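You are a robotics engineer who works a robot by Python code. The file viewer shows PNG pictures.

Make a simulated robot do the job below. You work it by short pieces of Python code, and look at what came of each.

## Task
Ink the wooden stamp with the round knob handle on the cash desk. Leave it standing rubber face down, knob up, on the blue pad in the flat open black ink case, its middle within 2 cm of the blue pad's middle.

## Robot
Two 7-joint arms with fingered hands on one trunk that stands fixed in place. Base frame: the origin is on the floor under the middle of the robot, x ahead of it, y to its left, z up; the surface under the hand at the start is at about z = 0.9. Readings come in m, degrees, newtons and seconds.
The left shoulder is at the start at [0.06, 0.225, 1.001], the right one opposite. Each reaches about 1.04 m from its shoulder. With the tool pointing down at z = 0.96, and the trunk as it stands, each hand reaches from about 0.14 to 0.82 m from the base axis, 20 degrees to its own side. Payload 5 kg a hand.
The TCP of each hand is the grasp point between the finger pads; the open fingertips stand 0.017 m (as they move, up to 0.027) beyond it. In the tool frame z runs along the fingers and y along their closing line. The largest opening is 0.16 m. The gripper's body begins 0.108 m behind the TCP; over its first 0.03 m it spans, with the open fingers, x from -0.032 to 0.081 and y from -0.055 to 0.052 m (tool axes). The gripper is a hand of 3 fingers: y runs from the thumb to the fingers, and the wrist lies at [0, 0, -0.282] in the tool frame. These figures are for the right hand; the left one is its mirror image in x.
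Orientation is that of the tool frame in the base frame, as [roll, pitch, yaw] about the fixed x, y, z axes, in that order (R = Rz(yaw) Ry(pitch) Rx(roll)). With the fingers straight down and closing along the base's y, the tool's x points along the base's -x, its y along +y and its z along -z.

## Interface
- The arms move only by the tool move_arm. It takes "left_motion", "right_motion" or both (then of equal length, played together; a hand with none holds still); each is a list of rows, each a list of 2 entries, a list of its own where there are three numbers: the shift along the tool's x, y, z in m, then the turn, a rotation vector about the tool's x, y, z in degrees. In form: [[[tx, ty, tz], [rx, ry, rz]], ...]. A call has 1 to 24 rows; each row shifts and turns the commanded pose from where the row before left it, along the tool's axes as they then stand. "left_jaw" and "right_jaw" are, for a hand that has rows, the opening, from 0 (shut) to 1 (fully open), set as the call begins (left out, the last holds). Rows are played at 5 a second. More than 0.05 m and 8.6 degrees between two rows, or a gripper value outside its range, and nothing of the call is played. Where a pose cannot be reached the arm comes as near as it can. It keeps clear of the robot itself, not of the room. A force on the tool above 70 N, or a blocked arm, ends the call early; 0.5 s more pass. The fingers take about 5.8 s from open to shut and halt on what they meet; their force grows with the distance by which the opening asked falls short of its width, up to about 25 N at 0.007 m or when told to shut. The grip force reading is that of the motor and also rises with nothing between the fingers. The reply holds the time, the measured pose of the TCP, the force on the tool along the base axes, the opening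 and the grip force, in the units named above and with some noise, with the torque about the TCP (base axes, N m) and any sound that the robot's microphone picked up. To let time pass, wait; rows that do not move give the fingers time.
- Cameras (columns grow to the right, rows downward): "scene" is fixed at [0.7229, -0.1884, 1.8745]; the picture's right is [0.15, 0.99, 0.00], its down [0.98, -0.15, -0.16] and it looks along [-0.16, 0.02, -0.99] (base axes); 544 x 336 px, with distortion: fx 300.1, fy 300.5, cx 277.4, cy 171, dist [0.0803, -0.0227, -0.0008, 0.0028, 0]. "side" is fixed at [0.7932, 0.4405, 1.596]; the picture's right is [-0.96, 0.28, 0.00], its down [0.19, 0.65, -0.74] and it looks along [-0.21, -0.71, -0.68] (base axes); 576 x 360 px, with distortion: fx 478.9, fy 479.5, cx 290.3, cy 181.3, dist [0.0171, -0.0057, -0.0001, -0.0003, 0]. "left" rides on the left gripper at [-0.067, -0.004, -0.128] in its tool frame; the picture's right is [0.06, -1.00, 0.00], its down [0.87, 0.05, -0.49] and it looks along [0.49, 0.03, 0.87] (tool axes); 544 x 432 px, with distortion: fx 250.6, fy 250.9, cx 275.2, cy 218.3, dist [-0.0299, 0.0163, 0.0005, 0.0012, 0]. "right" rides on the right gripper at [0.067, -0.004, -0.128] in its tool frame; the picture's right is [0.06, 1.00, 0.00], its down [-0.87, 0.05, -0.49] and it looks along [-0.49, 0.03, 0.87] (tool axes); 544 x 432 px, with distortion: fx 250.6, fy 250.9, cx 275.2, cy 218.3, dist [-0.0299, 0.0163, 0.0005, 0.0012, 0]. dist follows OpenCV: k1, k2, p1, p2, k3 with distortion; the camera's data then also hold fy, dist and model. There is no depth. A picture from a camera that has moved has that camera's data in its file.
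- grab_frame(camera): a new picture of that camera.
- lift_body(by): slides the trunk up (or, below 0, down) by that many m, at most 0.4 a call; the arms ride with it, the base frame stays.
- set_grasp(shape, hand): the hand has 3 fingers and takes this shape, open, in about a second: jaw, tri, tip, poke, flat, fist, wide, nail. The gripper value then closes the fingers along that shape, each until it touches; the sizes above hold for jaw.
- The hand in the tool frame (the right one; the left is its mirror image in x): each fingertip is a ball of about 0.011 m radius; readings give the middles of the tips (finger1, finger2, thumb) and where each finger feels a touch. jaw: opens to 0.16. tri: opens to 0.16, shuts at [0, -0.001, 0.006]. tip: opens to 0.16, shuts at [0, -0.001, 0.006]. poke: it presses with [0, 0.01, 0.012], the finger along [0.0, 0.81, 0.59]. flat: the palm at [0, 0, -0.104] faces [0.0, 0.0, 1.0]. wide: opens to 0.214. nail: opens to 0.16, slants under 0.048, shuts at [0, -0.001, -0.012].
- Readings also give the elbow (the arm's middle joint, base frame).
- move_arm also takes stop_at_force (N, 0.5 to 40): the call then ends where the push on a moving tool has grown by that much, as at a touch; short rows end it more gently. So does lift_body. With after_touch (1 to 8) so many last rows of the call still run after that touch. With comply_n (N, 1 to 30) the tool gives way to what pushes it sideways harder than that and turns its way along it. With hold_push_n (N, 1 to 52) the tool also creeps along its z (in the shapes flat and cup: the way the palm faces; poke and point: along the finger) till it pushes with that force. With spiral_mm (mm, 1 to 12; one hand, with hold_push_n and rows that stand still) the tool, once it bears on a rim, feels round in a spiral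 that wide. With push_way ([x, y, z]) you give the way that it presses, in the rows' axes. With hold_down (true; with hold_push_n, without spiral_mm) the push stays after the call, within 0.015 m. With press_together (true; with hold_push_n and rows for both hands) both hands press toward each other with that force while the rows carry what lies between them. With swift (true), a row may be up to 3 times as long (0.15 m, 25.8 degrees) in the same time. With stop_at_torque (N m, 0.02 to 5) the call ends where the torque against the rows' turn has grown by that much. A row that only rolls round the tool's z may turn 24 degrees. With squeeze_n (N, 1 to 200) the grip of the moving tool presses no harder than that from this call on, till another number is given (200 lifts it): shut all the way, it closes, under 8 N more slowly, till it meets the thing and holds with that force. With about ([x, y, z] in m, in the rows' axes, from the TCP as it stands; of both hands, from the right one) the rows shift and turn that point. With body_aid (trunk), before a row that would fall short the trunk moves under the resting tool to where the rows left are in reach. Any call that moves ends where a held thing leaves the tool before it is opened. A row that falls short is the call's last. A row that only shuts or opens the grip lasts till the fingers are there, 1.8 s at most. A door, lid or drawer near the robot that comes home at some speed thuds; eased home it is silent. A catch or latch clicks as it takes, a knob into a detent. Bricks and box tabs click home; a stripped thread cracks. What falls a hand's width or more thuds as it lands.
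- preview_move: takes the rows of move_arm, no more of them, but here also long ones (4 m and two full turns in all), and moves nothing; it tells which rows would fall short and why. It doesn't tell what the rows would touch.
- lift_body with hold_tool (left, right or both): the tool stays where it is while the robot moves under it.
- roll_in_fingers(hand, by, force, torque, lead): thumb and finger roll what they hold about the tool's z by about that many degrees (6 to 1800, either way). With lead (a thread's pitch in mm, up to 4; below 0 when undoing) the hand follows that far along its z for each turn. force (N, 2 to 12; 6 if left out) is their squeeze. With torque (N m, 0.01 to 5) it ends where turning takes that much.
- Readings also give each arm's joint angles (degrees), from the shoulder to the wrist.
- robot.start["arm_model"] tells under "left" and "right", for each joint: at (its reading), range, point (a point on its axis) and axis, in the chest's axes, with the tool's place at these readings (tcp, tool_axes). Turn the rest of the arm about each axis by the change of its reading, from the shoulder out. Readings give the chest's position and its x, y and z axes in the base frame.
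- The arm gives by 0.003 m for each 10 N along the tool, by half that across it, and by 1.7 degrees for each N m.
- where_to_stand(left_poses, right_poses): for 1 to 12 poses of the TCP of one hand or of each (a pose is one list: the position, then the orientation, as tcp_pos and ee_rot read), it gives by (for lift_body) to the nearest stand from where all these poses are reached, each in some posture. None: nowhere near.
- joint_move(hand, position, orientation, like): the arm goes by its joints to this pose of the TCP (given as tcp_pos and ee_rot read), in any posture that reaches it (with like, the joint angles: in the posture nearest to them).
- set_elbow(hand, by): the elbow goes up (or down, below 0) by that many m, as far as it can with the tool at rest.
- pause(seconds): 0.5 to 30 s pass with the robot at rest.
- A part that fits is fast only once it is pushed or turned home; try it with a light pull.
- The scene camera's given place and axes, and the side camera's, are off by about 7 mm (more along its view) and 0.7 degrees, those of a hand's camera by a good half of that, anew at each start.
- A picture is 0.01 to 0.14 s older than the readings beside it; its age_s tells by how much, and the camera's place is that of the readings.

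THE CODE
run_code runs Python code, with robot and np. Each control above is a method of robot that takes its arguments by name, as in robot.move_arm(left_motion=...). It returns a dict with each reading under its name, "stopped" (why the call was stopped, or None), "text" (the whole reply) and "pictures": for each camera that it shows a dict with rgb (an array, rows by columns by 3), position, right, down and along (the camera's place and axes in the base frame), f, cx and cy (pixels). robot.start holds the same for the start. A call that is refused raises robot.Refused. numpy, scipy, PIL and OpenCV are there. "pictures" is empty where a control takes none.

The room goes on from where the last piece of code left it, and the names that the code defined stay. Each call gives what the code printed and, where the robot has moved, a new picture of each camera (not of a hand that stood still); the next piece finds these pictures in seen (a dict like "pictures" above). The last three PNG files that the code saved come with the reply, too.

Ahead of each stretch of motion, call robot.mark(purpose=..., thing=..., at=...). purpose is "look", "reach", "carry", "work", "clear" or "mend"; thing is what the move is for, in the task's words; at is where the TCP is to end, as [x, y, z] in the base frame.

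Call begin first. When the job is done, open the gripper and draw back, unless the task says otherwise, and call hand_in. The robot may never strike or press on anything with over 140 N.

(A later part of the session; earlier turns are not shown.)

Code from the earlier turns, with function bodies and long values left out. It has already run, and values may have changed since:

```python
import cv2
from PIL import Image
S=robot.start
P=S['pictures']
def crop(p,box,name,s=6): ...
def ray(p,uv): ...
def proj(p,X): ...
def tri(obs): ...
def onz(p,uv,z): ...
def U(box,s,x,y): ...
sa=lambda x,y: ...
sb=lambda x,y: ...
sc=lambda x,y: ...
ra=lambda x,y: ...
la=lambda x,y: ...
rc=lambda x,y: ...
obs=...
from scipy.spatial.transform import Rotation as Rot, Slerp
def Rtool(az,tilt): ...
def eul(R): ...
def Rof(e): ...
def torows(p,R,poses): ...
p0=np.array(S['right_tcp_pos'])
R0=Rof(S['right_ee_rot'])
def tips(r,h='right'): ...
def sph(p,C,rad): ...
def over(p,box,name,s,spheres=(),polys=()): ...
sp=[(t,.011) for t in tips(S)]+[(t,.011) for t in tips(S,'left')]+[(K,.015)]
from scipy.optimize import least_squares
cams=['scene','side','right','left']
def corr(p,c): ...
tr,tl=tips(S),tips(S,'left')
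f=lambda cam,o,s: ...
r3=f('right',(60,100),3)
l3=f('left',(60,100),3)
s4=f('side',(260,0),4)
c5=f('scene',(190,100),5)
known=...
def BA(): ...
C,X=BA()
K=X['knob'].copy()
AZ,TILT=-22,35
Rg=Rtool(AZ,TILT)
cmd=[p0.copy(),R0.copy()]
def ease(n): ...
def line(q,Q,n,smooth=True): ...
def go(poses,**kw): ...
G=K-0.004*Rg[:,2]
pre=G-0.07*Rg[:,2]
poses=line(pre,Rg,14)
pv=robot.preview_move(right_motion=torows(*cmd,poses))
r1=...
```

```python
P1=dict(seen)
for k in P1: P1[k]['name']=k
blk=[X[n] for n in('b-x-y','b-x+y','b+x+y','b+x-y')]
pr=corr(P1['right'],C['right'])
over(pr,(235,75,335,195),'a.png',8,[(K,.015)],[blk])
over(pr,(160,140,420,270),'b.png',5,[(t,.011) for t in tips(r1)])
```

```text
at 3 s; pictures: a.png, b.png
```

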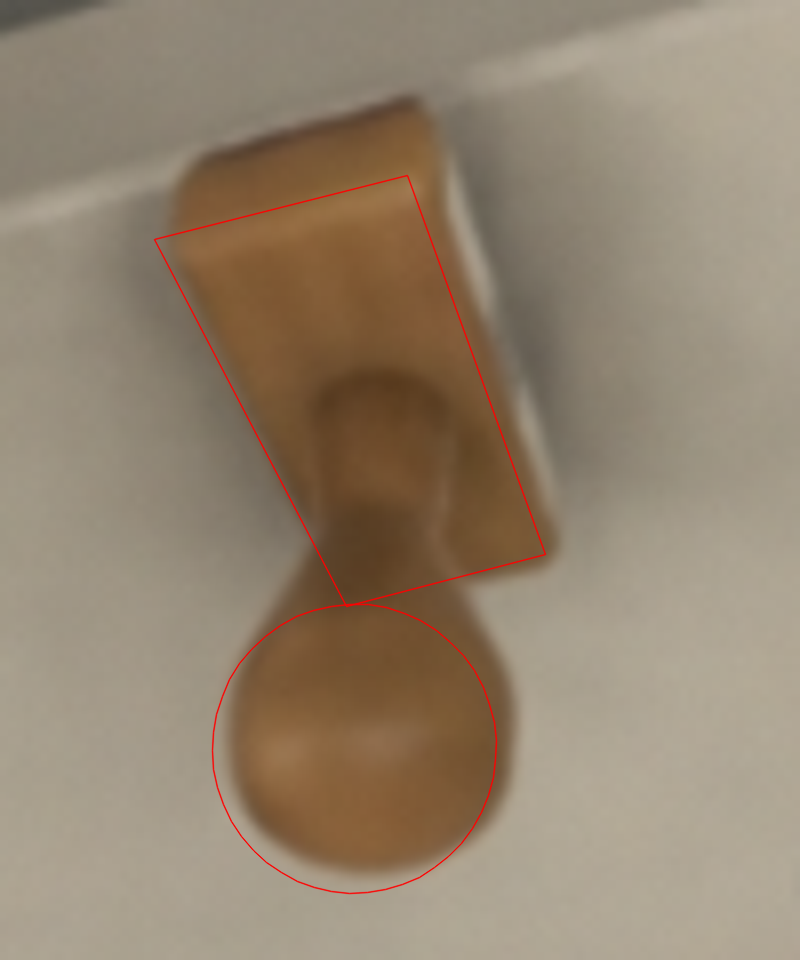

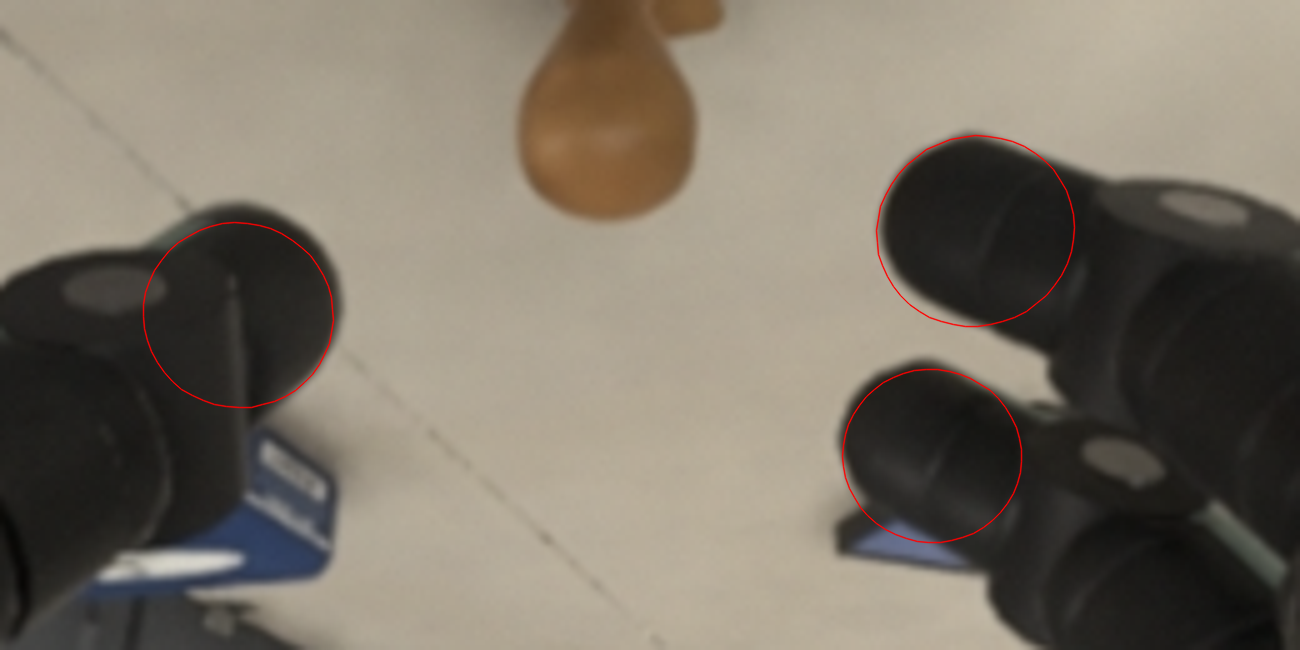

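```python
g=lambda PP,cam,o,s:(lambda x,y:(PP[cam],U(o,s,x,y)))
a8=g(P1,'right',(235,75),8);b5=g(P1,'right',(160,140),5)
obs['knob'].append(a8(373,728));obs['b-x-y'].append(a8(170,250));obs['b-x+y'].append(a8(432,185));obs['b+x+y'].append(a8(556,563))
t1=tips(r1)
known+=[(t1[2],b5(237,305),1.2),(t1[0],b5(976,224),1.2),(t1[1],b5(927,446),1.2)]
C,X=BA()
print(Rof(r1['right_ee_rot']).T@(X['knob']-r1['right_tcp_pos']))
print(onz(corr(P1['right'],C['right']),a8(420,95)[1],0.90))
```

```text
rms 0.5143645670056364
scene [-1.6 -1.5  9.5] [ 0.21 -0.3   0.06]
side [ 2.8 -4.1  2.1] [-0.26  0.16 -0.12]
right [-3.6  1.9 -2.5] [-0.07  0.18  0.05]
left [1.2 4.8 2.1] [ 0.04  0.18 -0.12]
knob [ 0.5162 -0.2021  0.9608]
b-x-y [ 0.4872 -0.216   0.9137]
b-x+y [ 0.4873 -0.1875  0.9148]
b+x+y [ 0.5457 -0.1876  0.9144]
b+x-y [ 0.546  -0.2146  0.9147]
p1 [ 0.8909 -0.2099  0.9122]
p2 [ 0.8422 -0.1714  0.9118]
p3 [ 0.9022 -0.0951  0.9098]
p4 [ 0.9509 -0.1322  0.9104]
lid1 [ 0.7792 -0.1309  0.9038]
red [0.1638 0.1355 0.2417]
green [ 0.1665 -0.1366  0.2509]
[0.00070126 0.00081441 0.07643537]
[ 0.4881 -0.1885  0.9   ]
at 3 s; pictures: none, as the robot has not moved
```

```python
K=X['knob'].copy()
G=K-Rg@np.array([0,0.0015,0.004])
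robot.mark(purpose='reach',thing='wooden stamp with the round knob handle',at=G.tolist())
r2=go(line(G,Rg,7),right_jaw=0.29)
P2=r2['pictures'];print(P2.keys())
pr=corr(P2['right'],C['right'])
over(pr,(180,90,400,270),'b.png',5,[(t,.011) for t in tips(r2)]+[(K,.015)])
print(Rof(r2['right_ee_rot']).T@(K-r2['right_tcp_pos']))
```

```text
t: 5.2
right_tcp_pos: [0.512, -0.2047, 0.9658]
right_ee_rot: [179.7, 35.0, 157.9]
right_ft_force: [0.2, -0.1, -0.8]
right_ft_torque: [0.03, 0.0, 0.03]
right_opening: 0.0472
right_grasp_force: 0.1
right_shape: jaw
right_fingertips: [[0.0146, 0.033, 0.0059], [-0.0141, 0.0326, 0.0058], [0.0001, -0.0355, 0.0054]]
right_joint angles: [-13.4, 5.0, 12.4, 134.0, -84.3, 53.7, -8.7]
right_elbow: [0.1288, -0.3388, 1.3827]
right joints allow a turn about the tool's z of: [180.0, -160.0]
trunk travel left (down, up): [-0.389, 0.201]
chest position: [-0.0, 0.0009, 0.9998]
chest axes: [[1.0, 0.0, 0.0], [0.0, 1.0, 0.0], [0.0, 0.0, 1.0]]
cmd [ 0.5136 -0.2027  0.9641] [180.  35. 158.]
dict_keys([])
Traceback (most recent call last):
  File "code10", line 7, in <module>
    pr=corr(P2['right'],C['right'])
            ~~^^^^^^^^^
KeyError: 'right'
at 5 s; pictures: scene, right, side
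```

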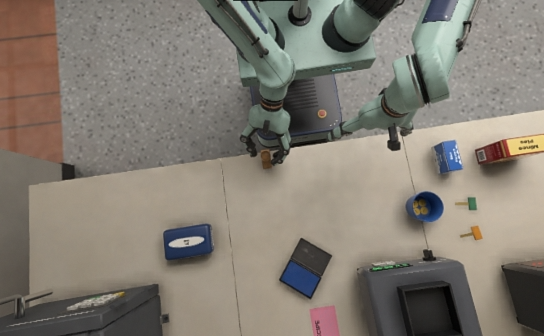

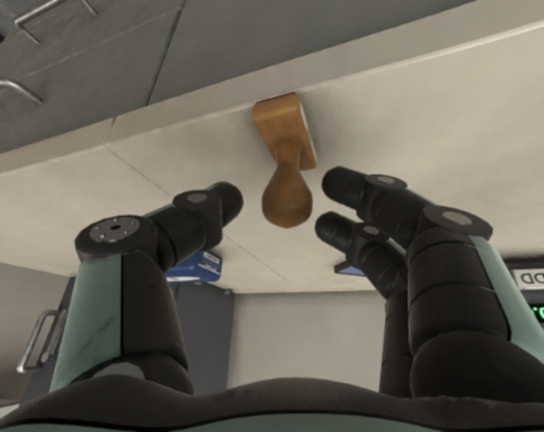

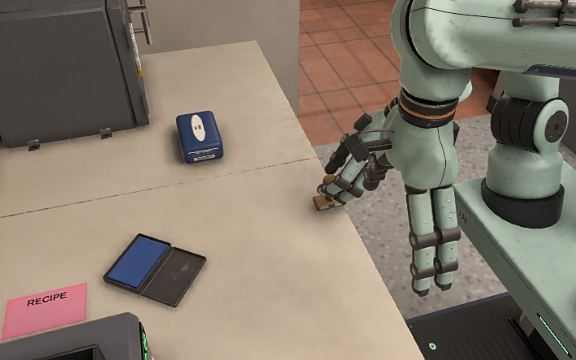

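```python
P2=dict(seen)
for k in P2: P2[k]['name']=k
pr=corr(P2['right'],C['right'])
over(pr,(180,80,400,270),'b.png',5,[(t,.011) for t in tips(r2)]+[(K,.015)],[[X[n] for n in('b-x-y','b-x+y','b+x+y','b+x-y')]])
print(Rof(r2['right_ee_rot']).T@(K-r2['right_tcp_pos']))
print(P2['right']['position'], np.array(r2['right_tcp_pos'])+Rof(r2['right_ee_rot'])@[.067,-.004,-.128], cmd[0]+cmd[1]@[.067,-.004,-.128])
```

```text
[0.0004124  0.00394439 0.00578537]
[ 0.3924 -0.1598  1.0302] [ 0.39138052 -0.16076199  1.03220325] [ 0.39309972 -0.15831192  1.03053979]
at 5 s; pictures: b.png
```

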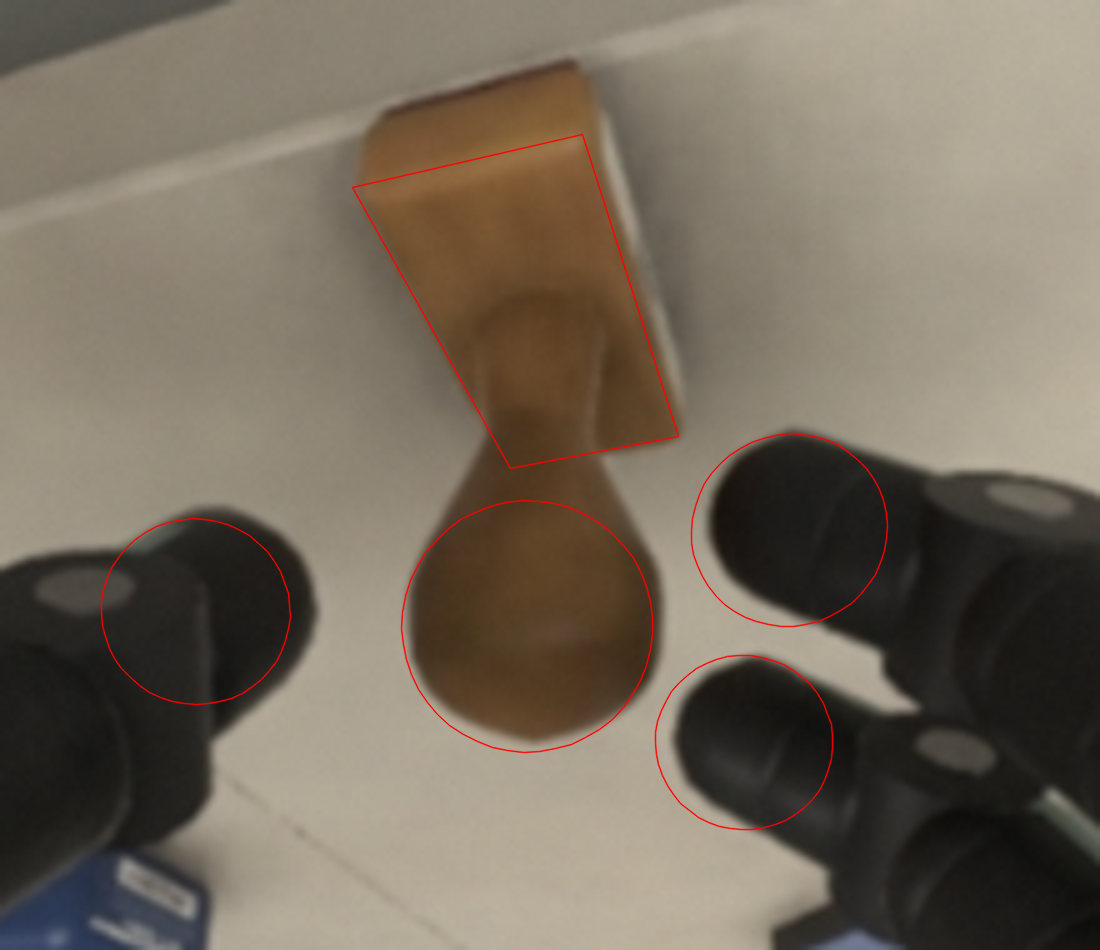

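```python
G=G+np.array([0.0003,0,-0.002])
robot.mark(purpose='reach',thing='wooden stamp with the round knob handle',at=G.tolist())
r3=go([(G,Rg)]*4,right_jaw=0.0,squeeze_n=10)
```

```text
t: 6.5
right_tcp_pos: [0.5133, -0.2043, 0.9645]
right_ee_rot: [179.7, 35.0, 157.9]
right_ft_force: [-0.5, 0.0, 0.5]
right_mean force: [-0.07, -0.14, 0.01]
right_ft_torque: [0.04, 0.01, 0.03]
right_opening: 0.0238
right_grasp_force: 0.0
right_shape: jaw
right_fingertips: [[0.0154, 0.0228, 0.0059], [-0.0155, 0.0203, 0.0064], [0.0002, -0.0238, 0.005]]
right_touch: [[0.0107, 0.0151, 0.0057], -, [0.0019, -0.0132, 0.0045]]
right_joint angles: [-13.3, 5.3, 12.3, 133.9, -84.6, 53.5, -8.4]
right_elbow: [0.1326, -0.3409, 1.3815]
right joints allow a turn about the tool's z of: [180.0, -160.0]
trunk travel left (down, up): [-0.389, 0.201]
chest position: [0.0001, 0.0009, 0.9998]
chest axes: [[1.0, 0.0, -0.0001], [0.0, 1.0, 0.0], [0.0001, 0.0, 1.0]]
cmd [ 0.5139 -0.2027  0.9621] [180.  35. 158.]
at 6 s; pictures: scene, right, side
```

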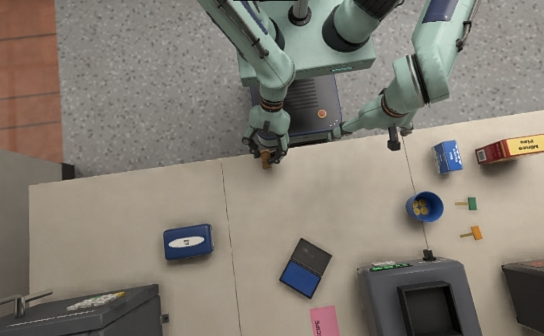

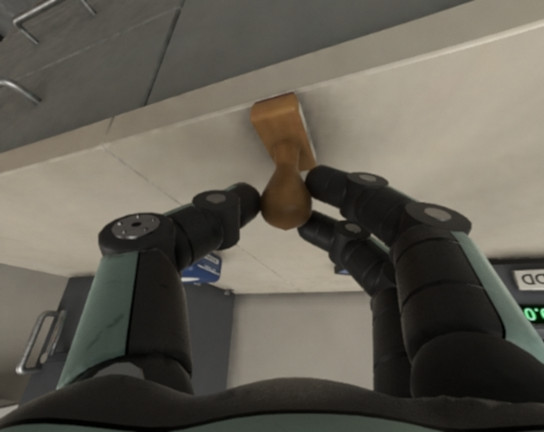

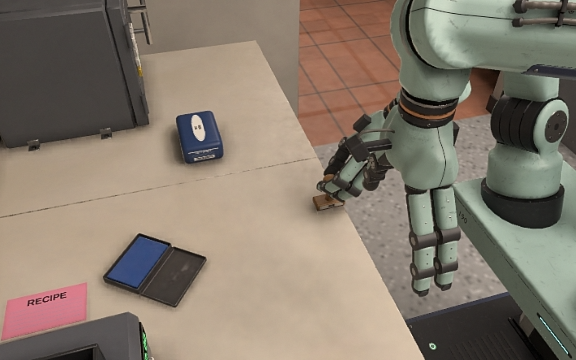

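```python
r4=robot.pause(seconds=0.6)
print('\n'.join(l for l in r4['text'].split('\n') if not l.startswith('left')))
p=robot.grab_frame(camera='right')['pictures']['right']
over(corr(p,C['right']),(180,80,400,270),'b.png',5,[(K,.015)],[[X[n] for n in('b-x-y','b-x+y','b+x+y','b+x-y')]])
```

```text
t: 7.1
right_tcp_pos: [0.5133, -0.2043, 0.9645]
right_ee_rot: [179.7, 35.0, 157.9]
right_ft_force: [-0.1, 0.7, -0.6]
right_mean force: [-0.04, 0.02, -0.02]
right_ft_torque: [0.0, -0.01, -0.03]
right_opening: 0.0239
right_grasp_force: 6.2
right_shape: jaw
right_fingertips: [[0.0154, 0.0228, 0.0059], [-0.0155, 0.0203, 0.0064], [-0.0006, -0.0234, 0.0032]]
right_touch: [[0.01, 0.0163, 0.006], [-0.0087, 0.014, 0.004], [0.0012, -0.0132, 0.0045]]
right_joint angles: [-13.3, 5.3, 12.3, 133.9, -84.6, 53.5, -8.4]
right_elbow: [0.1326, -0.3409, 1.3815]
trunk travel left (down, up): [-0.389, 0.201]
chest position: [0.0001, 0.0009, 0.9998]
chest axes: [[1.0, 0.0, -0.0001], [0.0, 1.0, 0.0], [0.0001, 0.0, 1.0]]
at 7 s; pictures: scene, side, b.png
```

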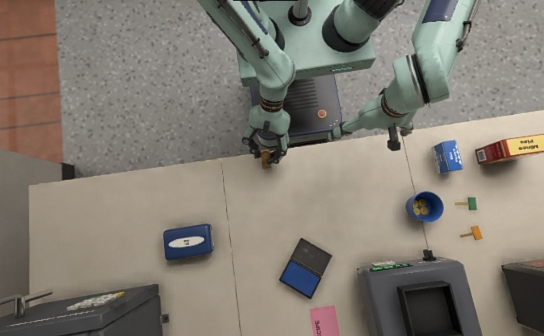

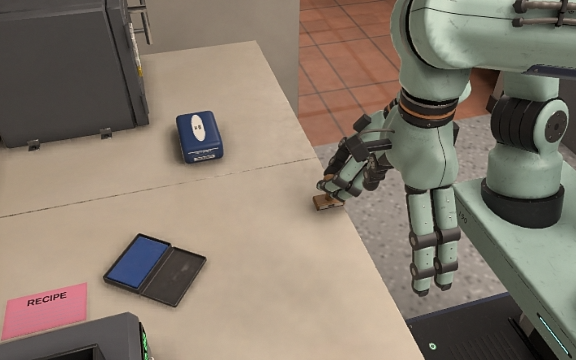

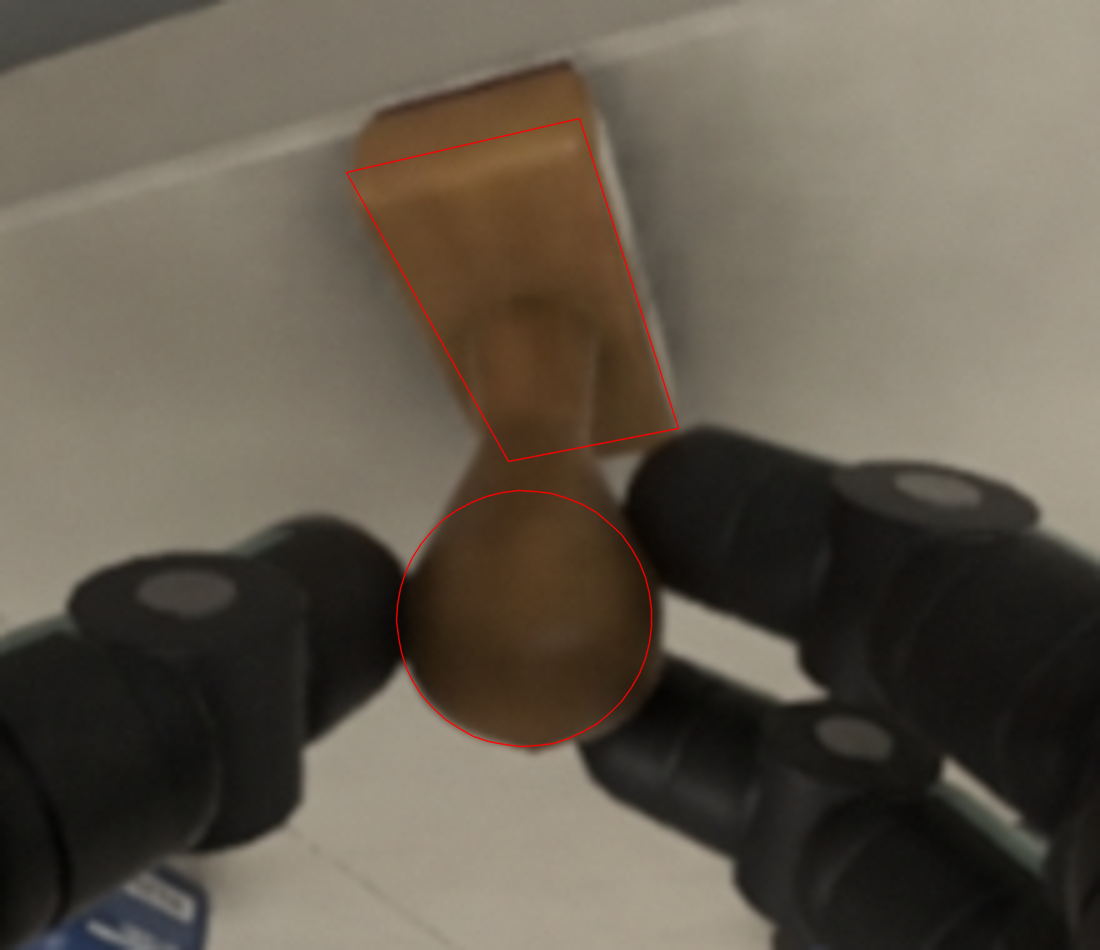

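```python
pad=[X[n] for n in('p1','p2','p3','p4')];PC=np.mean(pad,0)
Rp=Rtool(AZ+51.5,TILT)
Rm=Rof(r4['right_ee_rot']);pm=np.array(r4['right_tcp_pos'])
foot_t=Rm.T@(np.array([K[0],K[1]-0.0005,0.90])-pm)
blk_t=[Rm.T@(X[n]-pm) for n in('b-x-y','b-x+y','b+x+y','b+x-y')]
place=PC-Rp@foot_t
hover=place+[0,0,0.028]
print(PC,place)
a=cmd[0].copy()
ctrl=np.array([a,a+[0,0,.075],a+[0.02,0,.085],hover+[-0.10,-0.012,.05],hover+[-0.005,0,.03],hover])
from math import comb
def bez(c,u): n=len(c)-1; return sum(comb(n,i)*u**i*(1-u)**(n-i)*c[i] for i in range(n+1))
n=24;t=np.arange(1,n+1)/n;us=0.5*t+0.5*ease(n)
poses=[]
for u in us:
    q=bez(ctrl,u);w=np.clip((q[0]-a[0])/(hover[0]-a[0]),0,1)
    poses.append((q,Rtool(AZ+51.5*w,TILT)))
rows=torows(*cmd,poses)
print([round(np.linalg.norm(r[0]),3) for r in rows])
pv=robot.preview_move(right_motion=rows);print(pv['text'])
if 'every row' in pv['text']:
    robot.mark(purpose='carry',thing='wooden stamp with the round knob handle',at=place.tolist())
    r5=go(poses)
```

```text
[ 0.89653177 -0.1521381   0.91104644] [ 0.89586145 -0.15523884  0.9755572 ]
[np.float64(0.008), np.float64(0.009), np.float64(0.01), np.float64(0.01), np.float64(0.011), np.float64(0.013), np.float64(0.015), np.float64(0.019), np.float64(0.023), np.float64(0.027), np.float64(0.03), np.float64(0.033), np.float64(0.034), np.float64(0.033), np.float64(0.032), np.float64(0.029), np.float64(0.025), np.float64(0.021), np.float64(0.017), np.float64(0.013), np.float64(0.009), np.float64(0.007), np.float64(0.005), np.float64(0.004)]
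every row is in reach
right fingertips at the last pose, as now bent (base frame): [[0.877, -0.139, 0.991], [0.899, -0.129, 1.008], [0.909, -0.174, 1.001]]
t: 10.2
right_tcp_pos: [0.7144, -0.1764, 1.0418]
right_ee_rot: [-179.9, 35.1, -175.2]
right_ft_force: [-1.1, -0.1, 0.1]
right_ft_torque: [0.0, -0.04, -0.04]
right_opening: 0.005
right_grasp_force: 0.2
right_shape: jaw
right_fingertips: [[0.0147, 0.0145, 0.0061], [-0.0148, 0.0124, 0.0075], [0.0003, -0.0145, 0.0051]]
right_joint angles: [-3.3, 20.6, 14.3, 96.0, -57.0, 47.3, -69.4]
right_elbow: [0.2354, -0.3296, 1.3479]
right joints allow a turn about the tool's z of: [340.0, -110.0]
trunk travel left (down, up): [-0.389, 0.201]
chest position: [-0.001, 0.0014, 1.0011]
chest axes: [[1.0, -0.0001, 0.0005], [0.0001, 1.0, 0.0001], [-0.0005, -0.0001, 1.0]]
stopped in row 14 (right hand): the held thing left the tool; the commanded pose is now the measured one
cmd [ 0.7144 -0.1764  1.0418] [-179.9   35.1 -175.2]
at 11 s; pictures: scene, right, side
```

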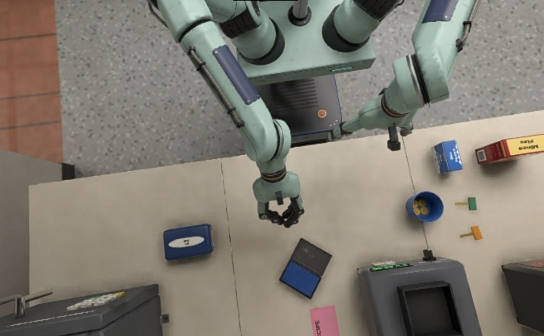

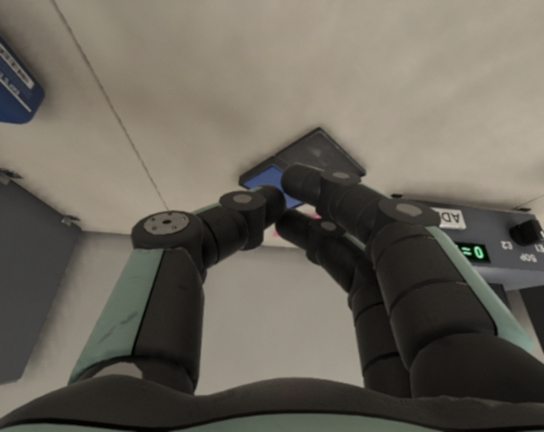

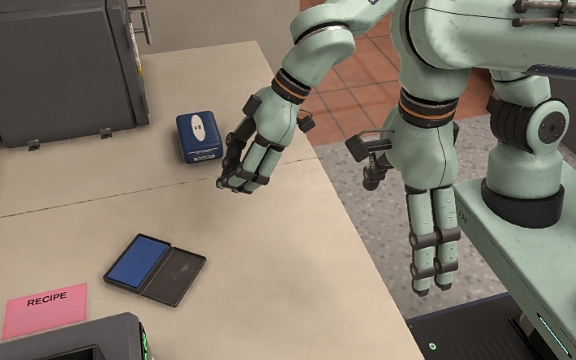

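```python
print(r5['text'])
Q={}
for c in cams:
    rr=robot.grab_frame(camera=c);Q[c]=rr['pictures'][c];Q[c]['name']=c
print(rr['text'])
crop(Q['left'],(0,0,544,432),'a.png',2)
crop(Q['scene'],(0,0,544,336),'b.png',3)
crop(Q['side'],(0,0,576,360),'c.png',3)
```

```text
t: 10.2
left_tcp_pos: [0.5274, 0.0681, 1.1242]
left_ee_rot: [180.0, 0.0, -180.0]
left_ft_force: [0.0, 0.6, 0.1]
left_ft_torque: [-0.02, -0.07, 0.0]
left_opening: 0.1598
left_grasp_force: 0.0
left_shape: jaw
left_fingertips: [[-0.0142, 0.0913, 0.0056], [0.015, 0.0904, 0.0065], [-0.0003, -0.092, 0.0051]]
left_joint angles: [-35.1, 23.2, -5.3, 77.6, -50.2, 108.9, 86.5]
left_elbow: [0.2201, 0.2446, 1.3693]
right_tcp_pos: [0.7144, -0.1764, 1.0418]
right_ee_rot: [-179.9, 35.1, -175.2]
right_ft_force: [-1.1, -0.1, 0.1]
right_ft_torque: [0.0, -0.04, -0.04]
right_opening: 0.005
right_grasp_force: 0.2
right_shape: jaw
right_fingertips: [[0.0147, 0.0145, 0.0061], [-0.0148, 0.0124, 0.0075], [0.0003, -0.0145, 0.0051]]
right_joint angles: [-3.3, 20.6, 14.3, 96.0, -57.0, 47.3, -69.4]
right_elbow: [0.2354, -0.3296, 1.3479]
right joints allow a turn about the tool's z of: [340.0, -110.0]
trunk travel left (down, up): [-0.389, 0.201]
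chest position: [-0.001, 0.0014, 1.0011]
chest axes: [[1.0, -0.0001, 0.0005], [0.0001, 1.0, 0.0001], [-0.0005, -0.0001, 1.0]]
stopped in row 14 (right hand): the held thing left the tool; the commanded pose is now the measured one
taken
at 13 s; pictures: a.png, b.png, c.png
```

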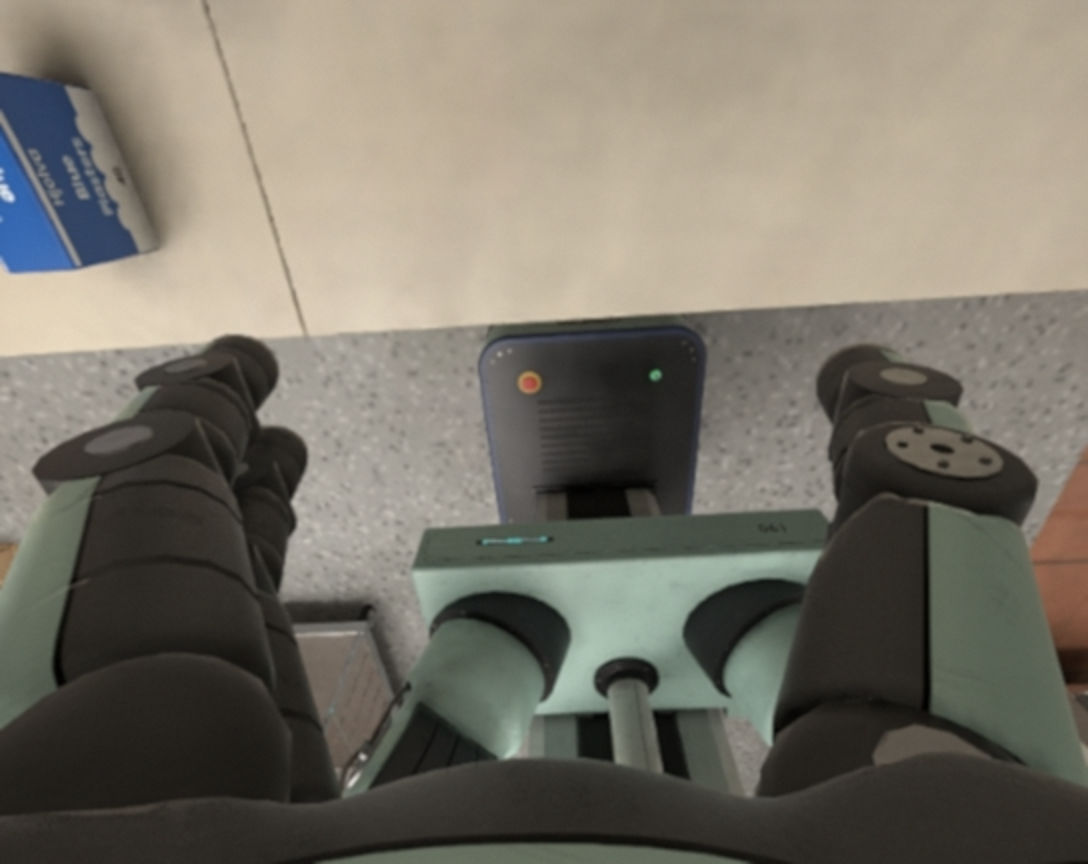

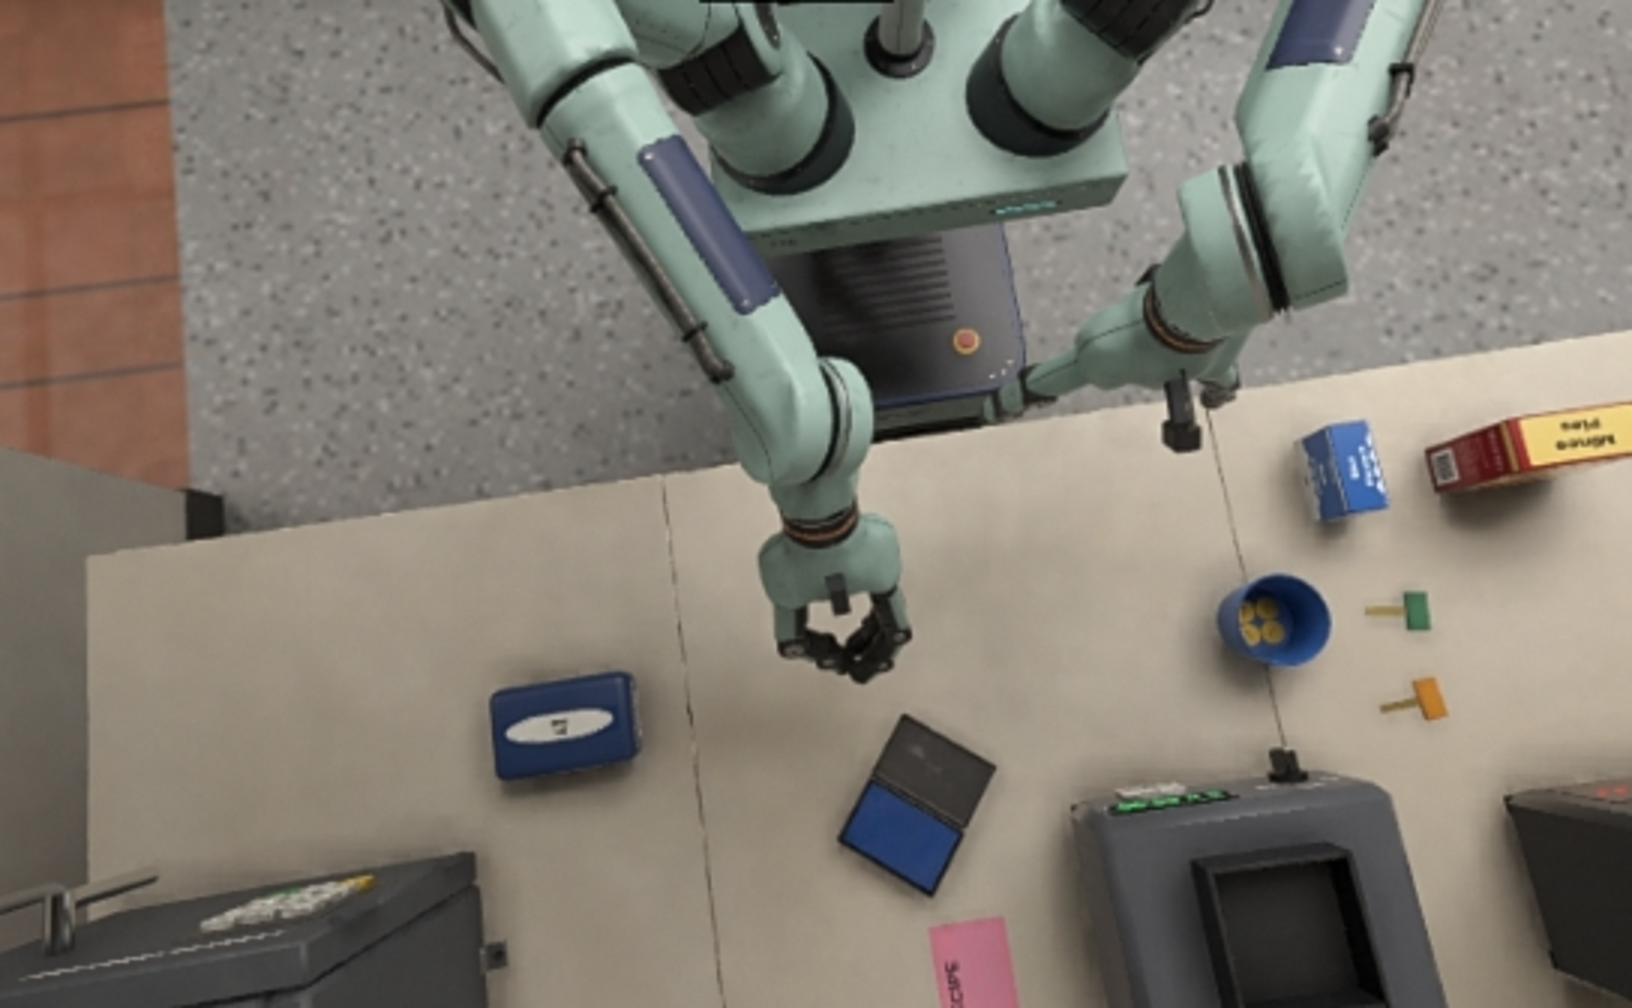

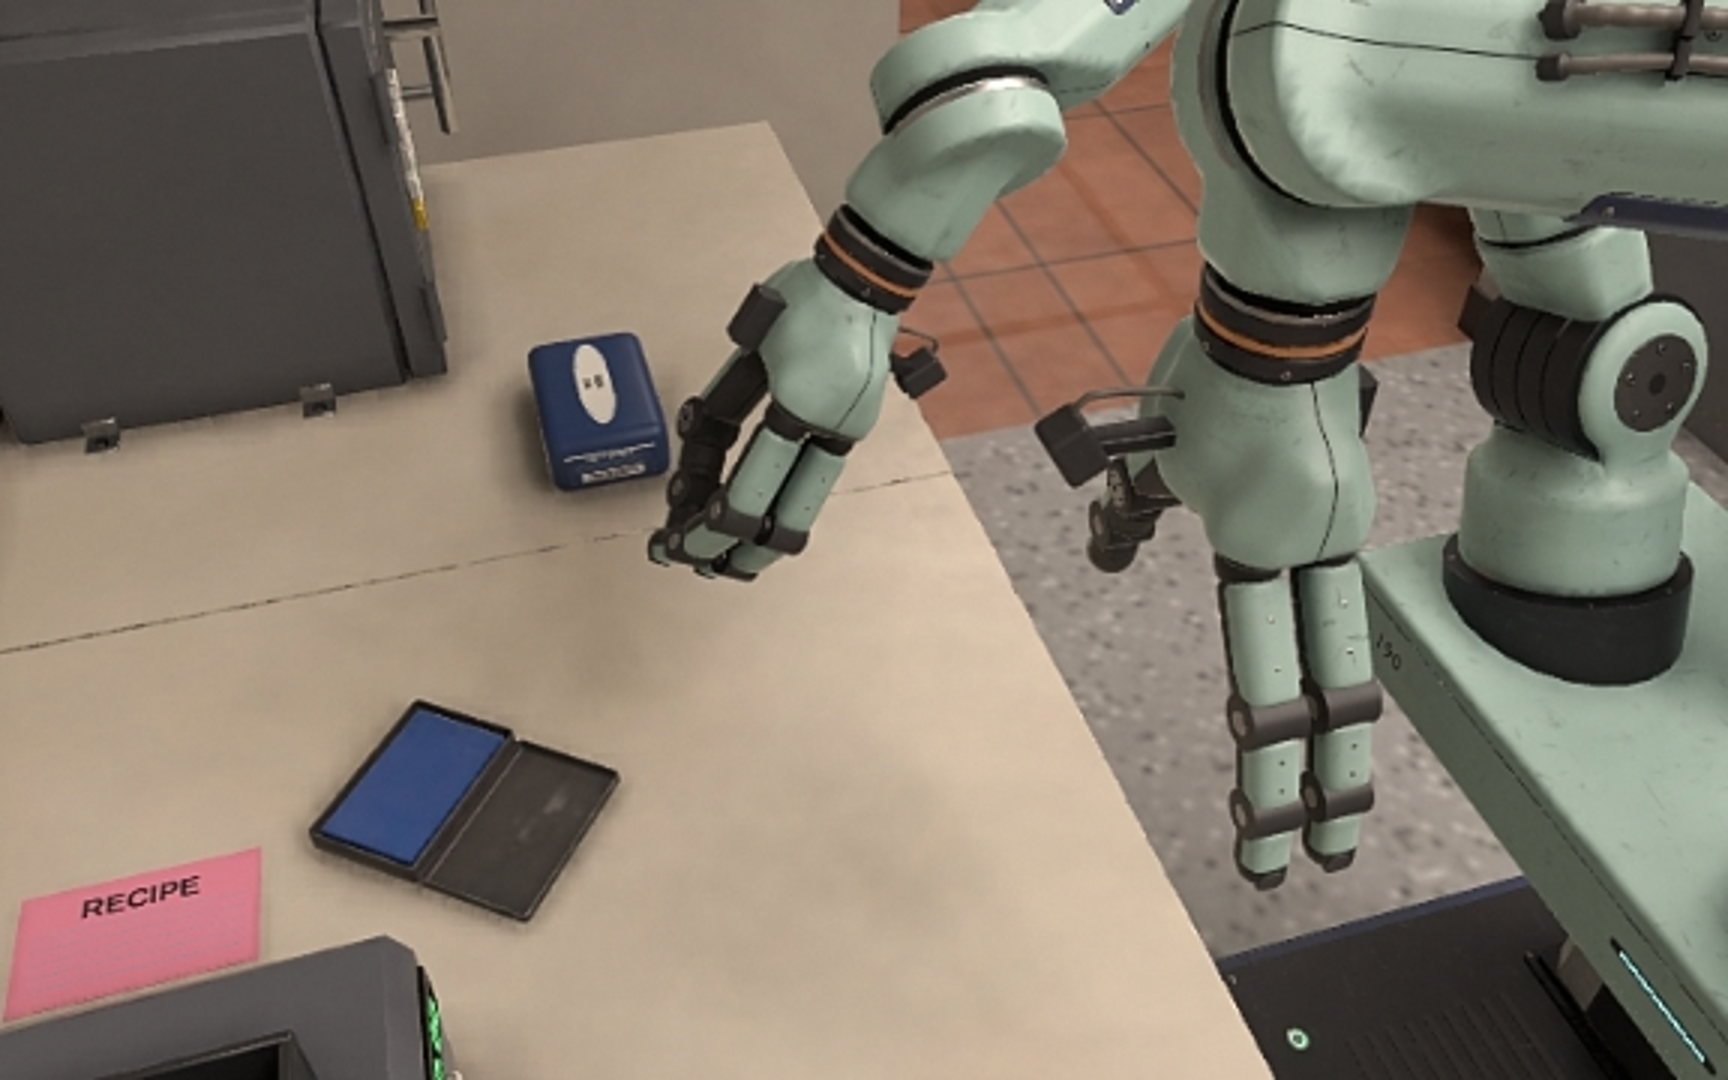

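```python
r6=robot.pause(seconds=0.5);print(r6['text'])
for c,nm in (('left','a.png'),('scene','b.png'),('side','c.png')):
    d=np.abs(cv2.GaussianBlur(Q[c]['rgb'].astype(float),(0,0),1)-cv2.GaussianBlur(P[c]['rgb'].astype(float),(0,0),1))
    im=Image.fromarray(np.clip(d*5,0,255).astype(np.uint8));im.resize((im.width*2,im.height*2)).save(nm)
```

```text
t: 13.8
left_tcp_pos: [0.529, 0.0672, 1.1231]
left_ee_rot: [180.0, -0.1, -180.0]
left_ft_force: [0.6, -0.6, -0.3]
left_mean force: [-0.23, 0.11, 0.15]
left_ft_torque: [0.03, 0.04, 0.01]
left_opening: 0.1598
left_grasp_force: 0.0
left_shape: jaw
left_fingertips: [[-0.0142, 0.0913, 0.0056], [0.015, 0.0904, 0.0065], [-0.0003, -0.092, 0.0051]]
left_joint angles: [-35.1, 23.2, -5.3, 77.6, -50.2, 108.9, 86.5]
left_elbow: [0.2201, 0.2446, 1.3693]
right_tcp_pos: [0.7135, -0.1763, 1.0414]
right_ee_rot: [-180.0, 35.0, -175.3]
right_ft_force: [0.4, 1.1, 0.9]
right_mean force: [0.05, 0.06, 0.23]
right_ft_torque: [-0.01, 0.0, 0.02]
right_opening: 0.0
right_grasp_force: 2.6
right_shape: jaw
right_fingertips: [[0.0149, 0.0082, 0.0063], [-0.0145, 0.0062, 0.0061], [0.0, -0.0081, 0.0042]]
right_joint angles: [-3.3, 20.5, 14.2, 96.2, -57.1, 47.0, -69.1]
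right_elbow: [0.2354, -0.3296, 1.3479]
trunk travel left (down, up): [-0.389, 0.201]
chest position: [0.0011, -0.0002, 1.0007]
chest axes: [[1.0, 0.0, -0.0001], [0.0, 1.0, 0.0], [0.0001, 0.0, 1.0]]
at 14 s; pictures: scene, side, a.png, b.png, c.png
```

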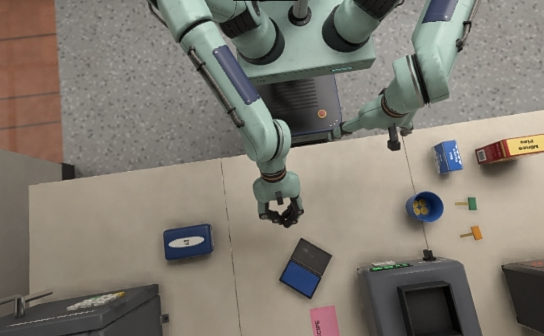

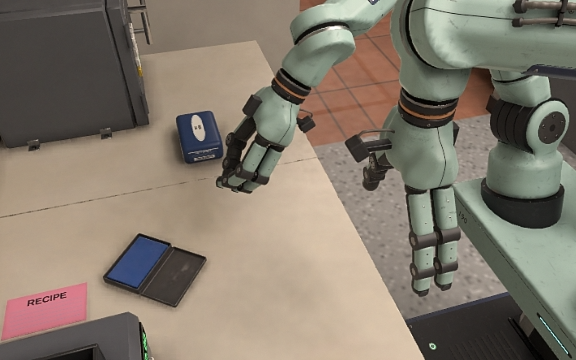

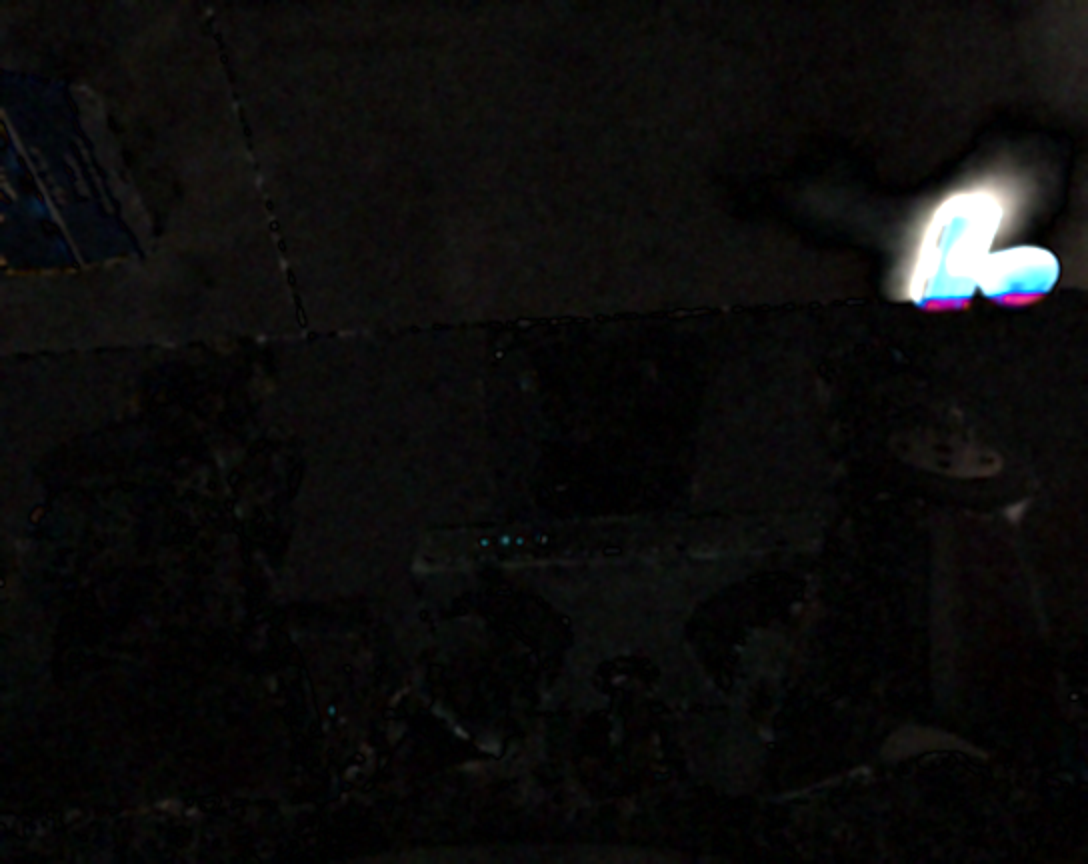

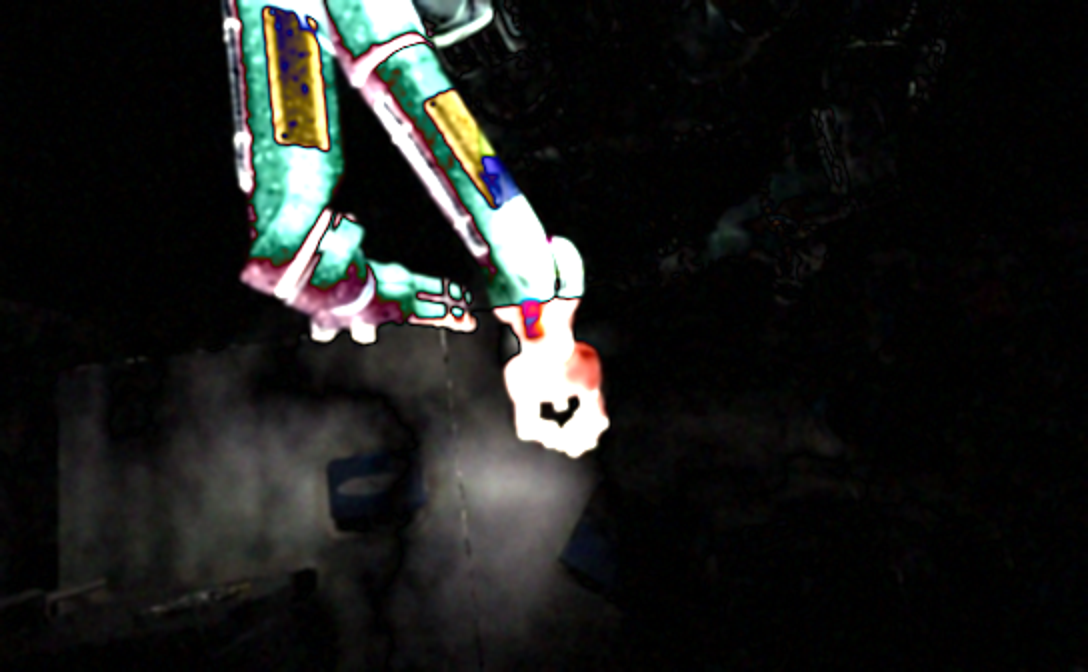

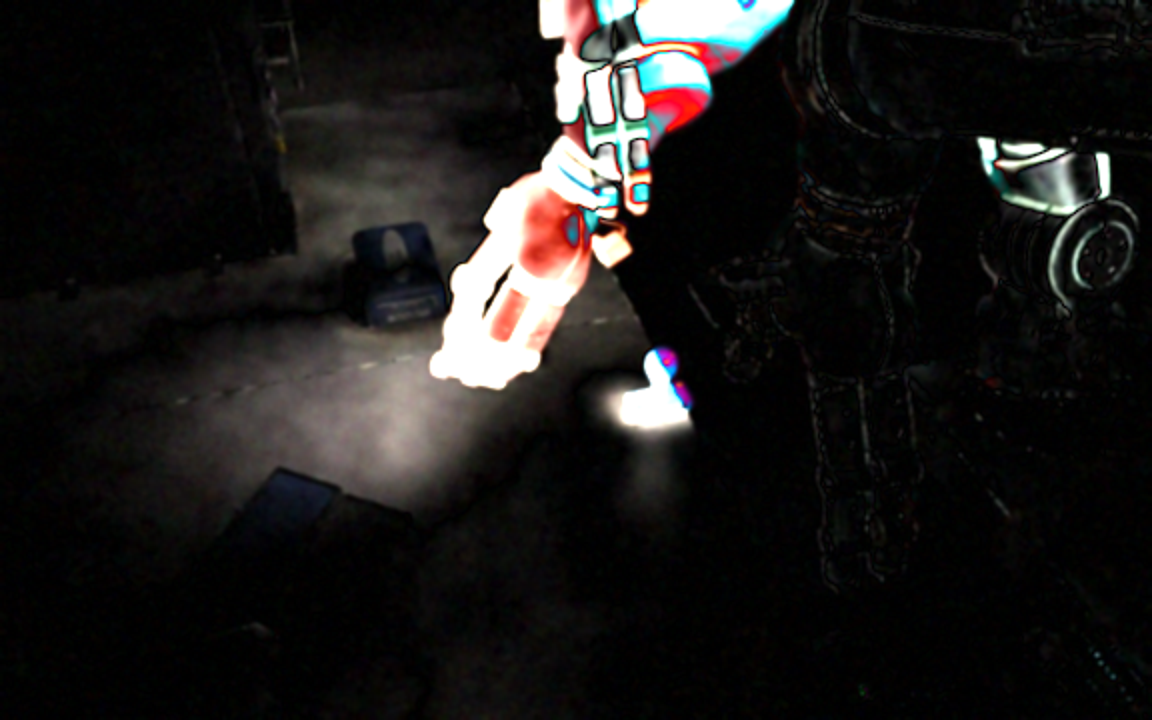

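```python
L=np.array([0.40,-0.30,1.04]);RL=Rtool(0,-10)
poses=line(L,RL,18)
pv=robot.preview_move(right_motion=torows(*cmd,poses));print(pv['text'])
if 'every row' in pv['text']:
    robot.mark(purpose='mend',thing='find the fallen wooden stamp',at=L.tolist())
    r7=go(poses,right_jaw=0.7)
```

```text
every row is in reach
right fingertips at the last pose, as now bent (base frame): [[0.384, -0.293, 1.037], [0.414, -0.295, 1.032], [0.399, -0.308, 1.036]]
t: 20.8
right_tcp_pos: [0.4005, -0.2997, 1.0398]
right_ee_rot: [179.8, -10.2, 179.9]
right_ft_force: [-0.4, 0.3, -0.2]
right_ft_torque: [-0.01, 0.03, 0.03]
right_opening: 0.1104
right_grasp_force: 0.0
right_shape: jaw
right_fingertips: [[0.0149, 0.0663, 0.0069], [-0.0146, 0.0663, 0.0071], [-0.0007, -0.0688, 0.0044]]
right_joint angles: [5.1, 0.7, 10.6, 108.1, -50.0, 101.5, -110.2]
right_elbow: [0.1021, -0.3593, 1.3769]
right joints allow a turn about the tool's z of: [280.0, -60.0]
trunk travel left (down, up): [-0.389, 0.201]
chest position: [0.0012, -0.0003, 1.0007]
chest axes: [[1.0, 0.0, -0.0003], [0.0, 1.0, 0.0001], [0.0003, -0.0001, 1.0]]
cmd [ 0.4  -0.3   1.04] [180. -10. 180.]
at 21 s; pictures: scene, right, side
```

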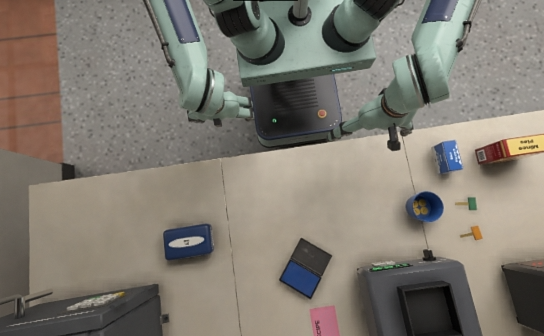

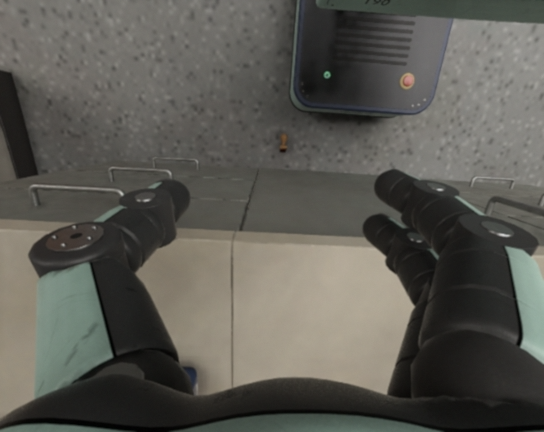

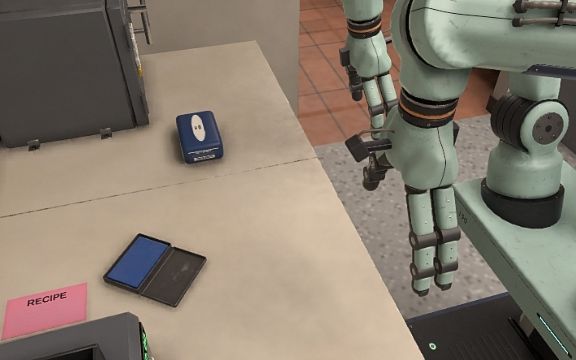

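```python
P7=dict(seen)
for k in P7: P7[k]['name']=k
pr=corr(P7['right'],C['right'])
crop(pr,(258,118,308,168),'a.png',16)
crop(pr,(0,0,544,260),'b.png',3)
for nm,uv,z in [('stamp',(283,142),.015),('deskfoot',(258,168),0),('deskfoot2',(480,180),0),('desktop',(233,232),.9),('desktop2',(233,236),.9),('base',(292,100),.1),('basefront',(350,113),.25),('chest',(318,5),.85)]:
    print(nm,onz(pr,uv,z))
ST=onz(pr,(283,142),.015)
for az,tl_ in ((0,0),(0,10),(0,20),(90,0),(180,0)):
    print(az,tl_,robot.where_to_stand(right_poses=[list(ST)+list(eul(Rtool(az,tl_)))])['text'])
```

```text
stamp [ 0.4007 -0.2483  0.015 ]
deskfoot [ 0.5242 -0.3558  0.    ]
deskfoot2 [0.5178 0.7216 0.    ]
desktop [ 0.4743 -0.3471  0.9   ]
desktop2 [ 0.4795 -0.3471  0.9   ]
base [ 0.2363 -0.2285  0.1   ]
basefront [ 0.2813 -0.0354  0.25  ]
chest [ 0.2238 -0.2638  0.85  ]
0 0 by: -0.2
0 10 by: -0.2
0 20 by: None
90 0 by: -0.2
180 0 by: -0.2
at 21 s; pictures: scene, side, a.png, b.png
```

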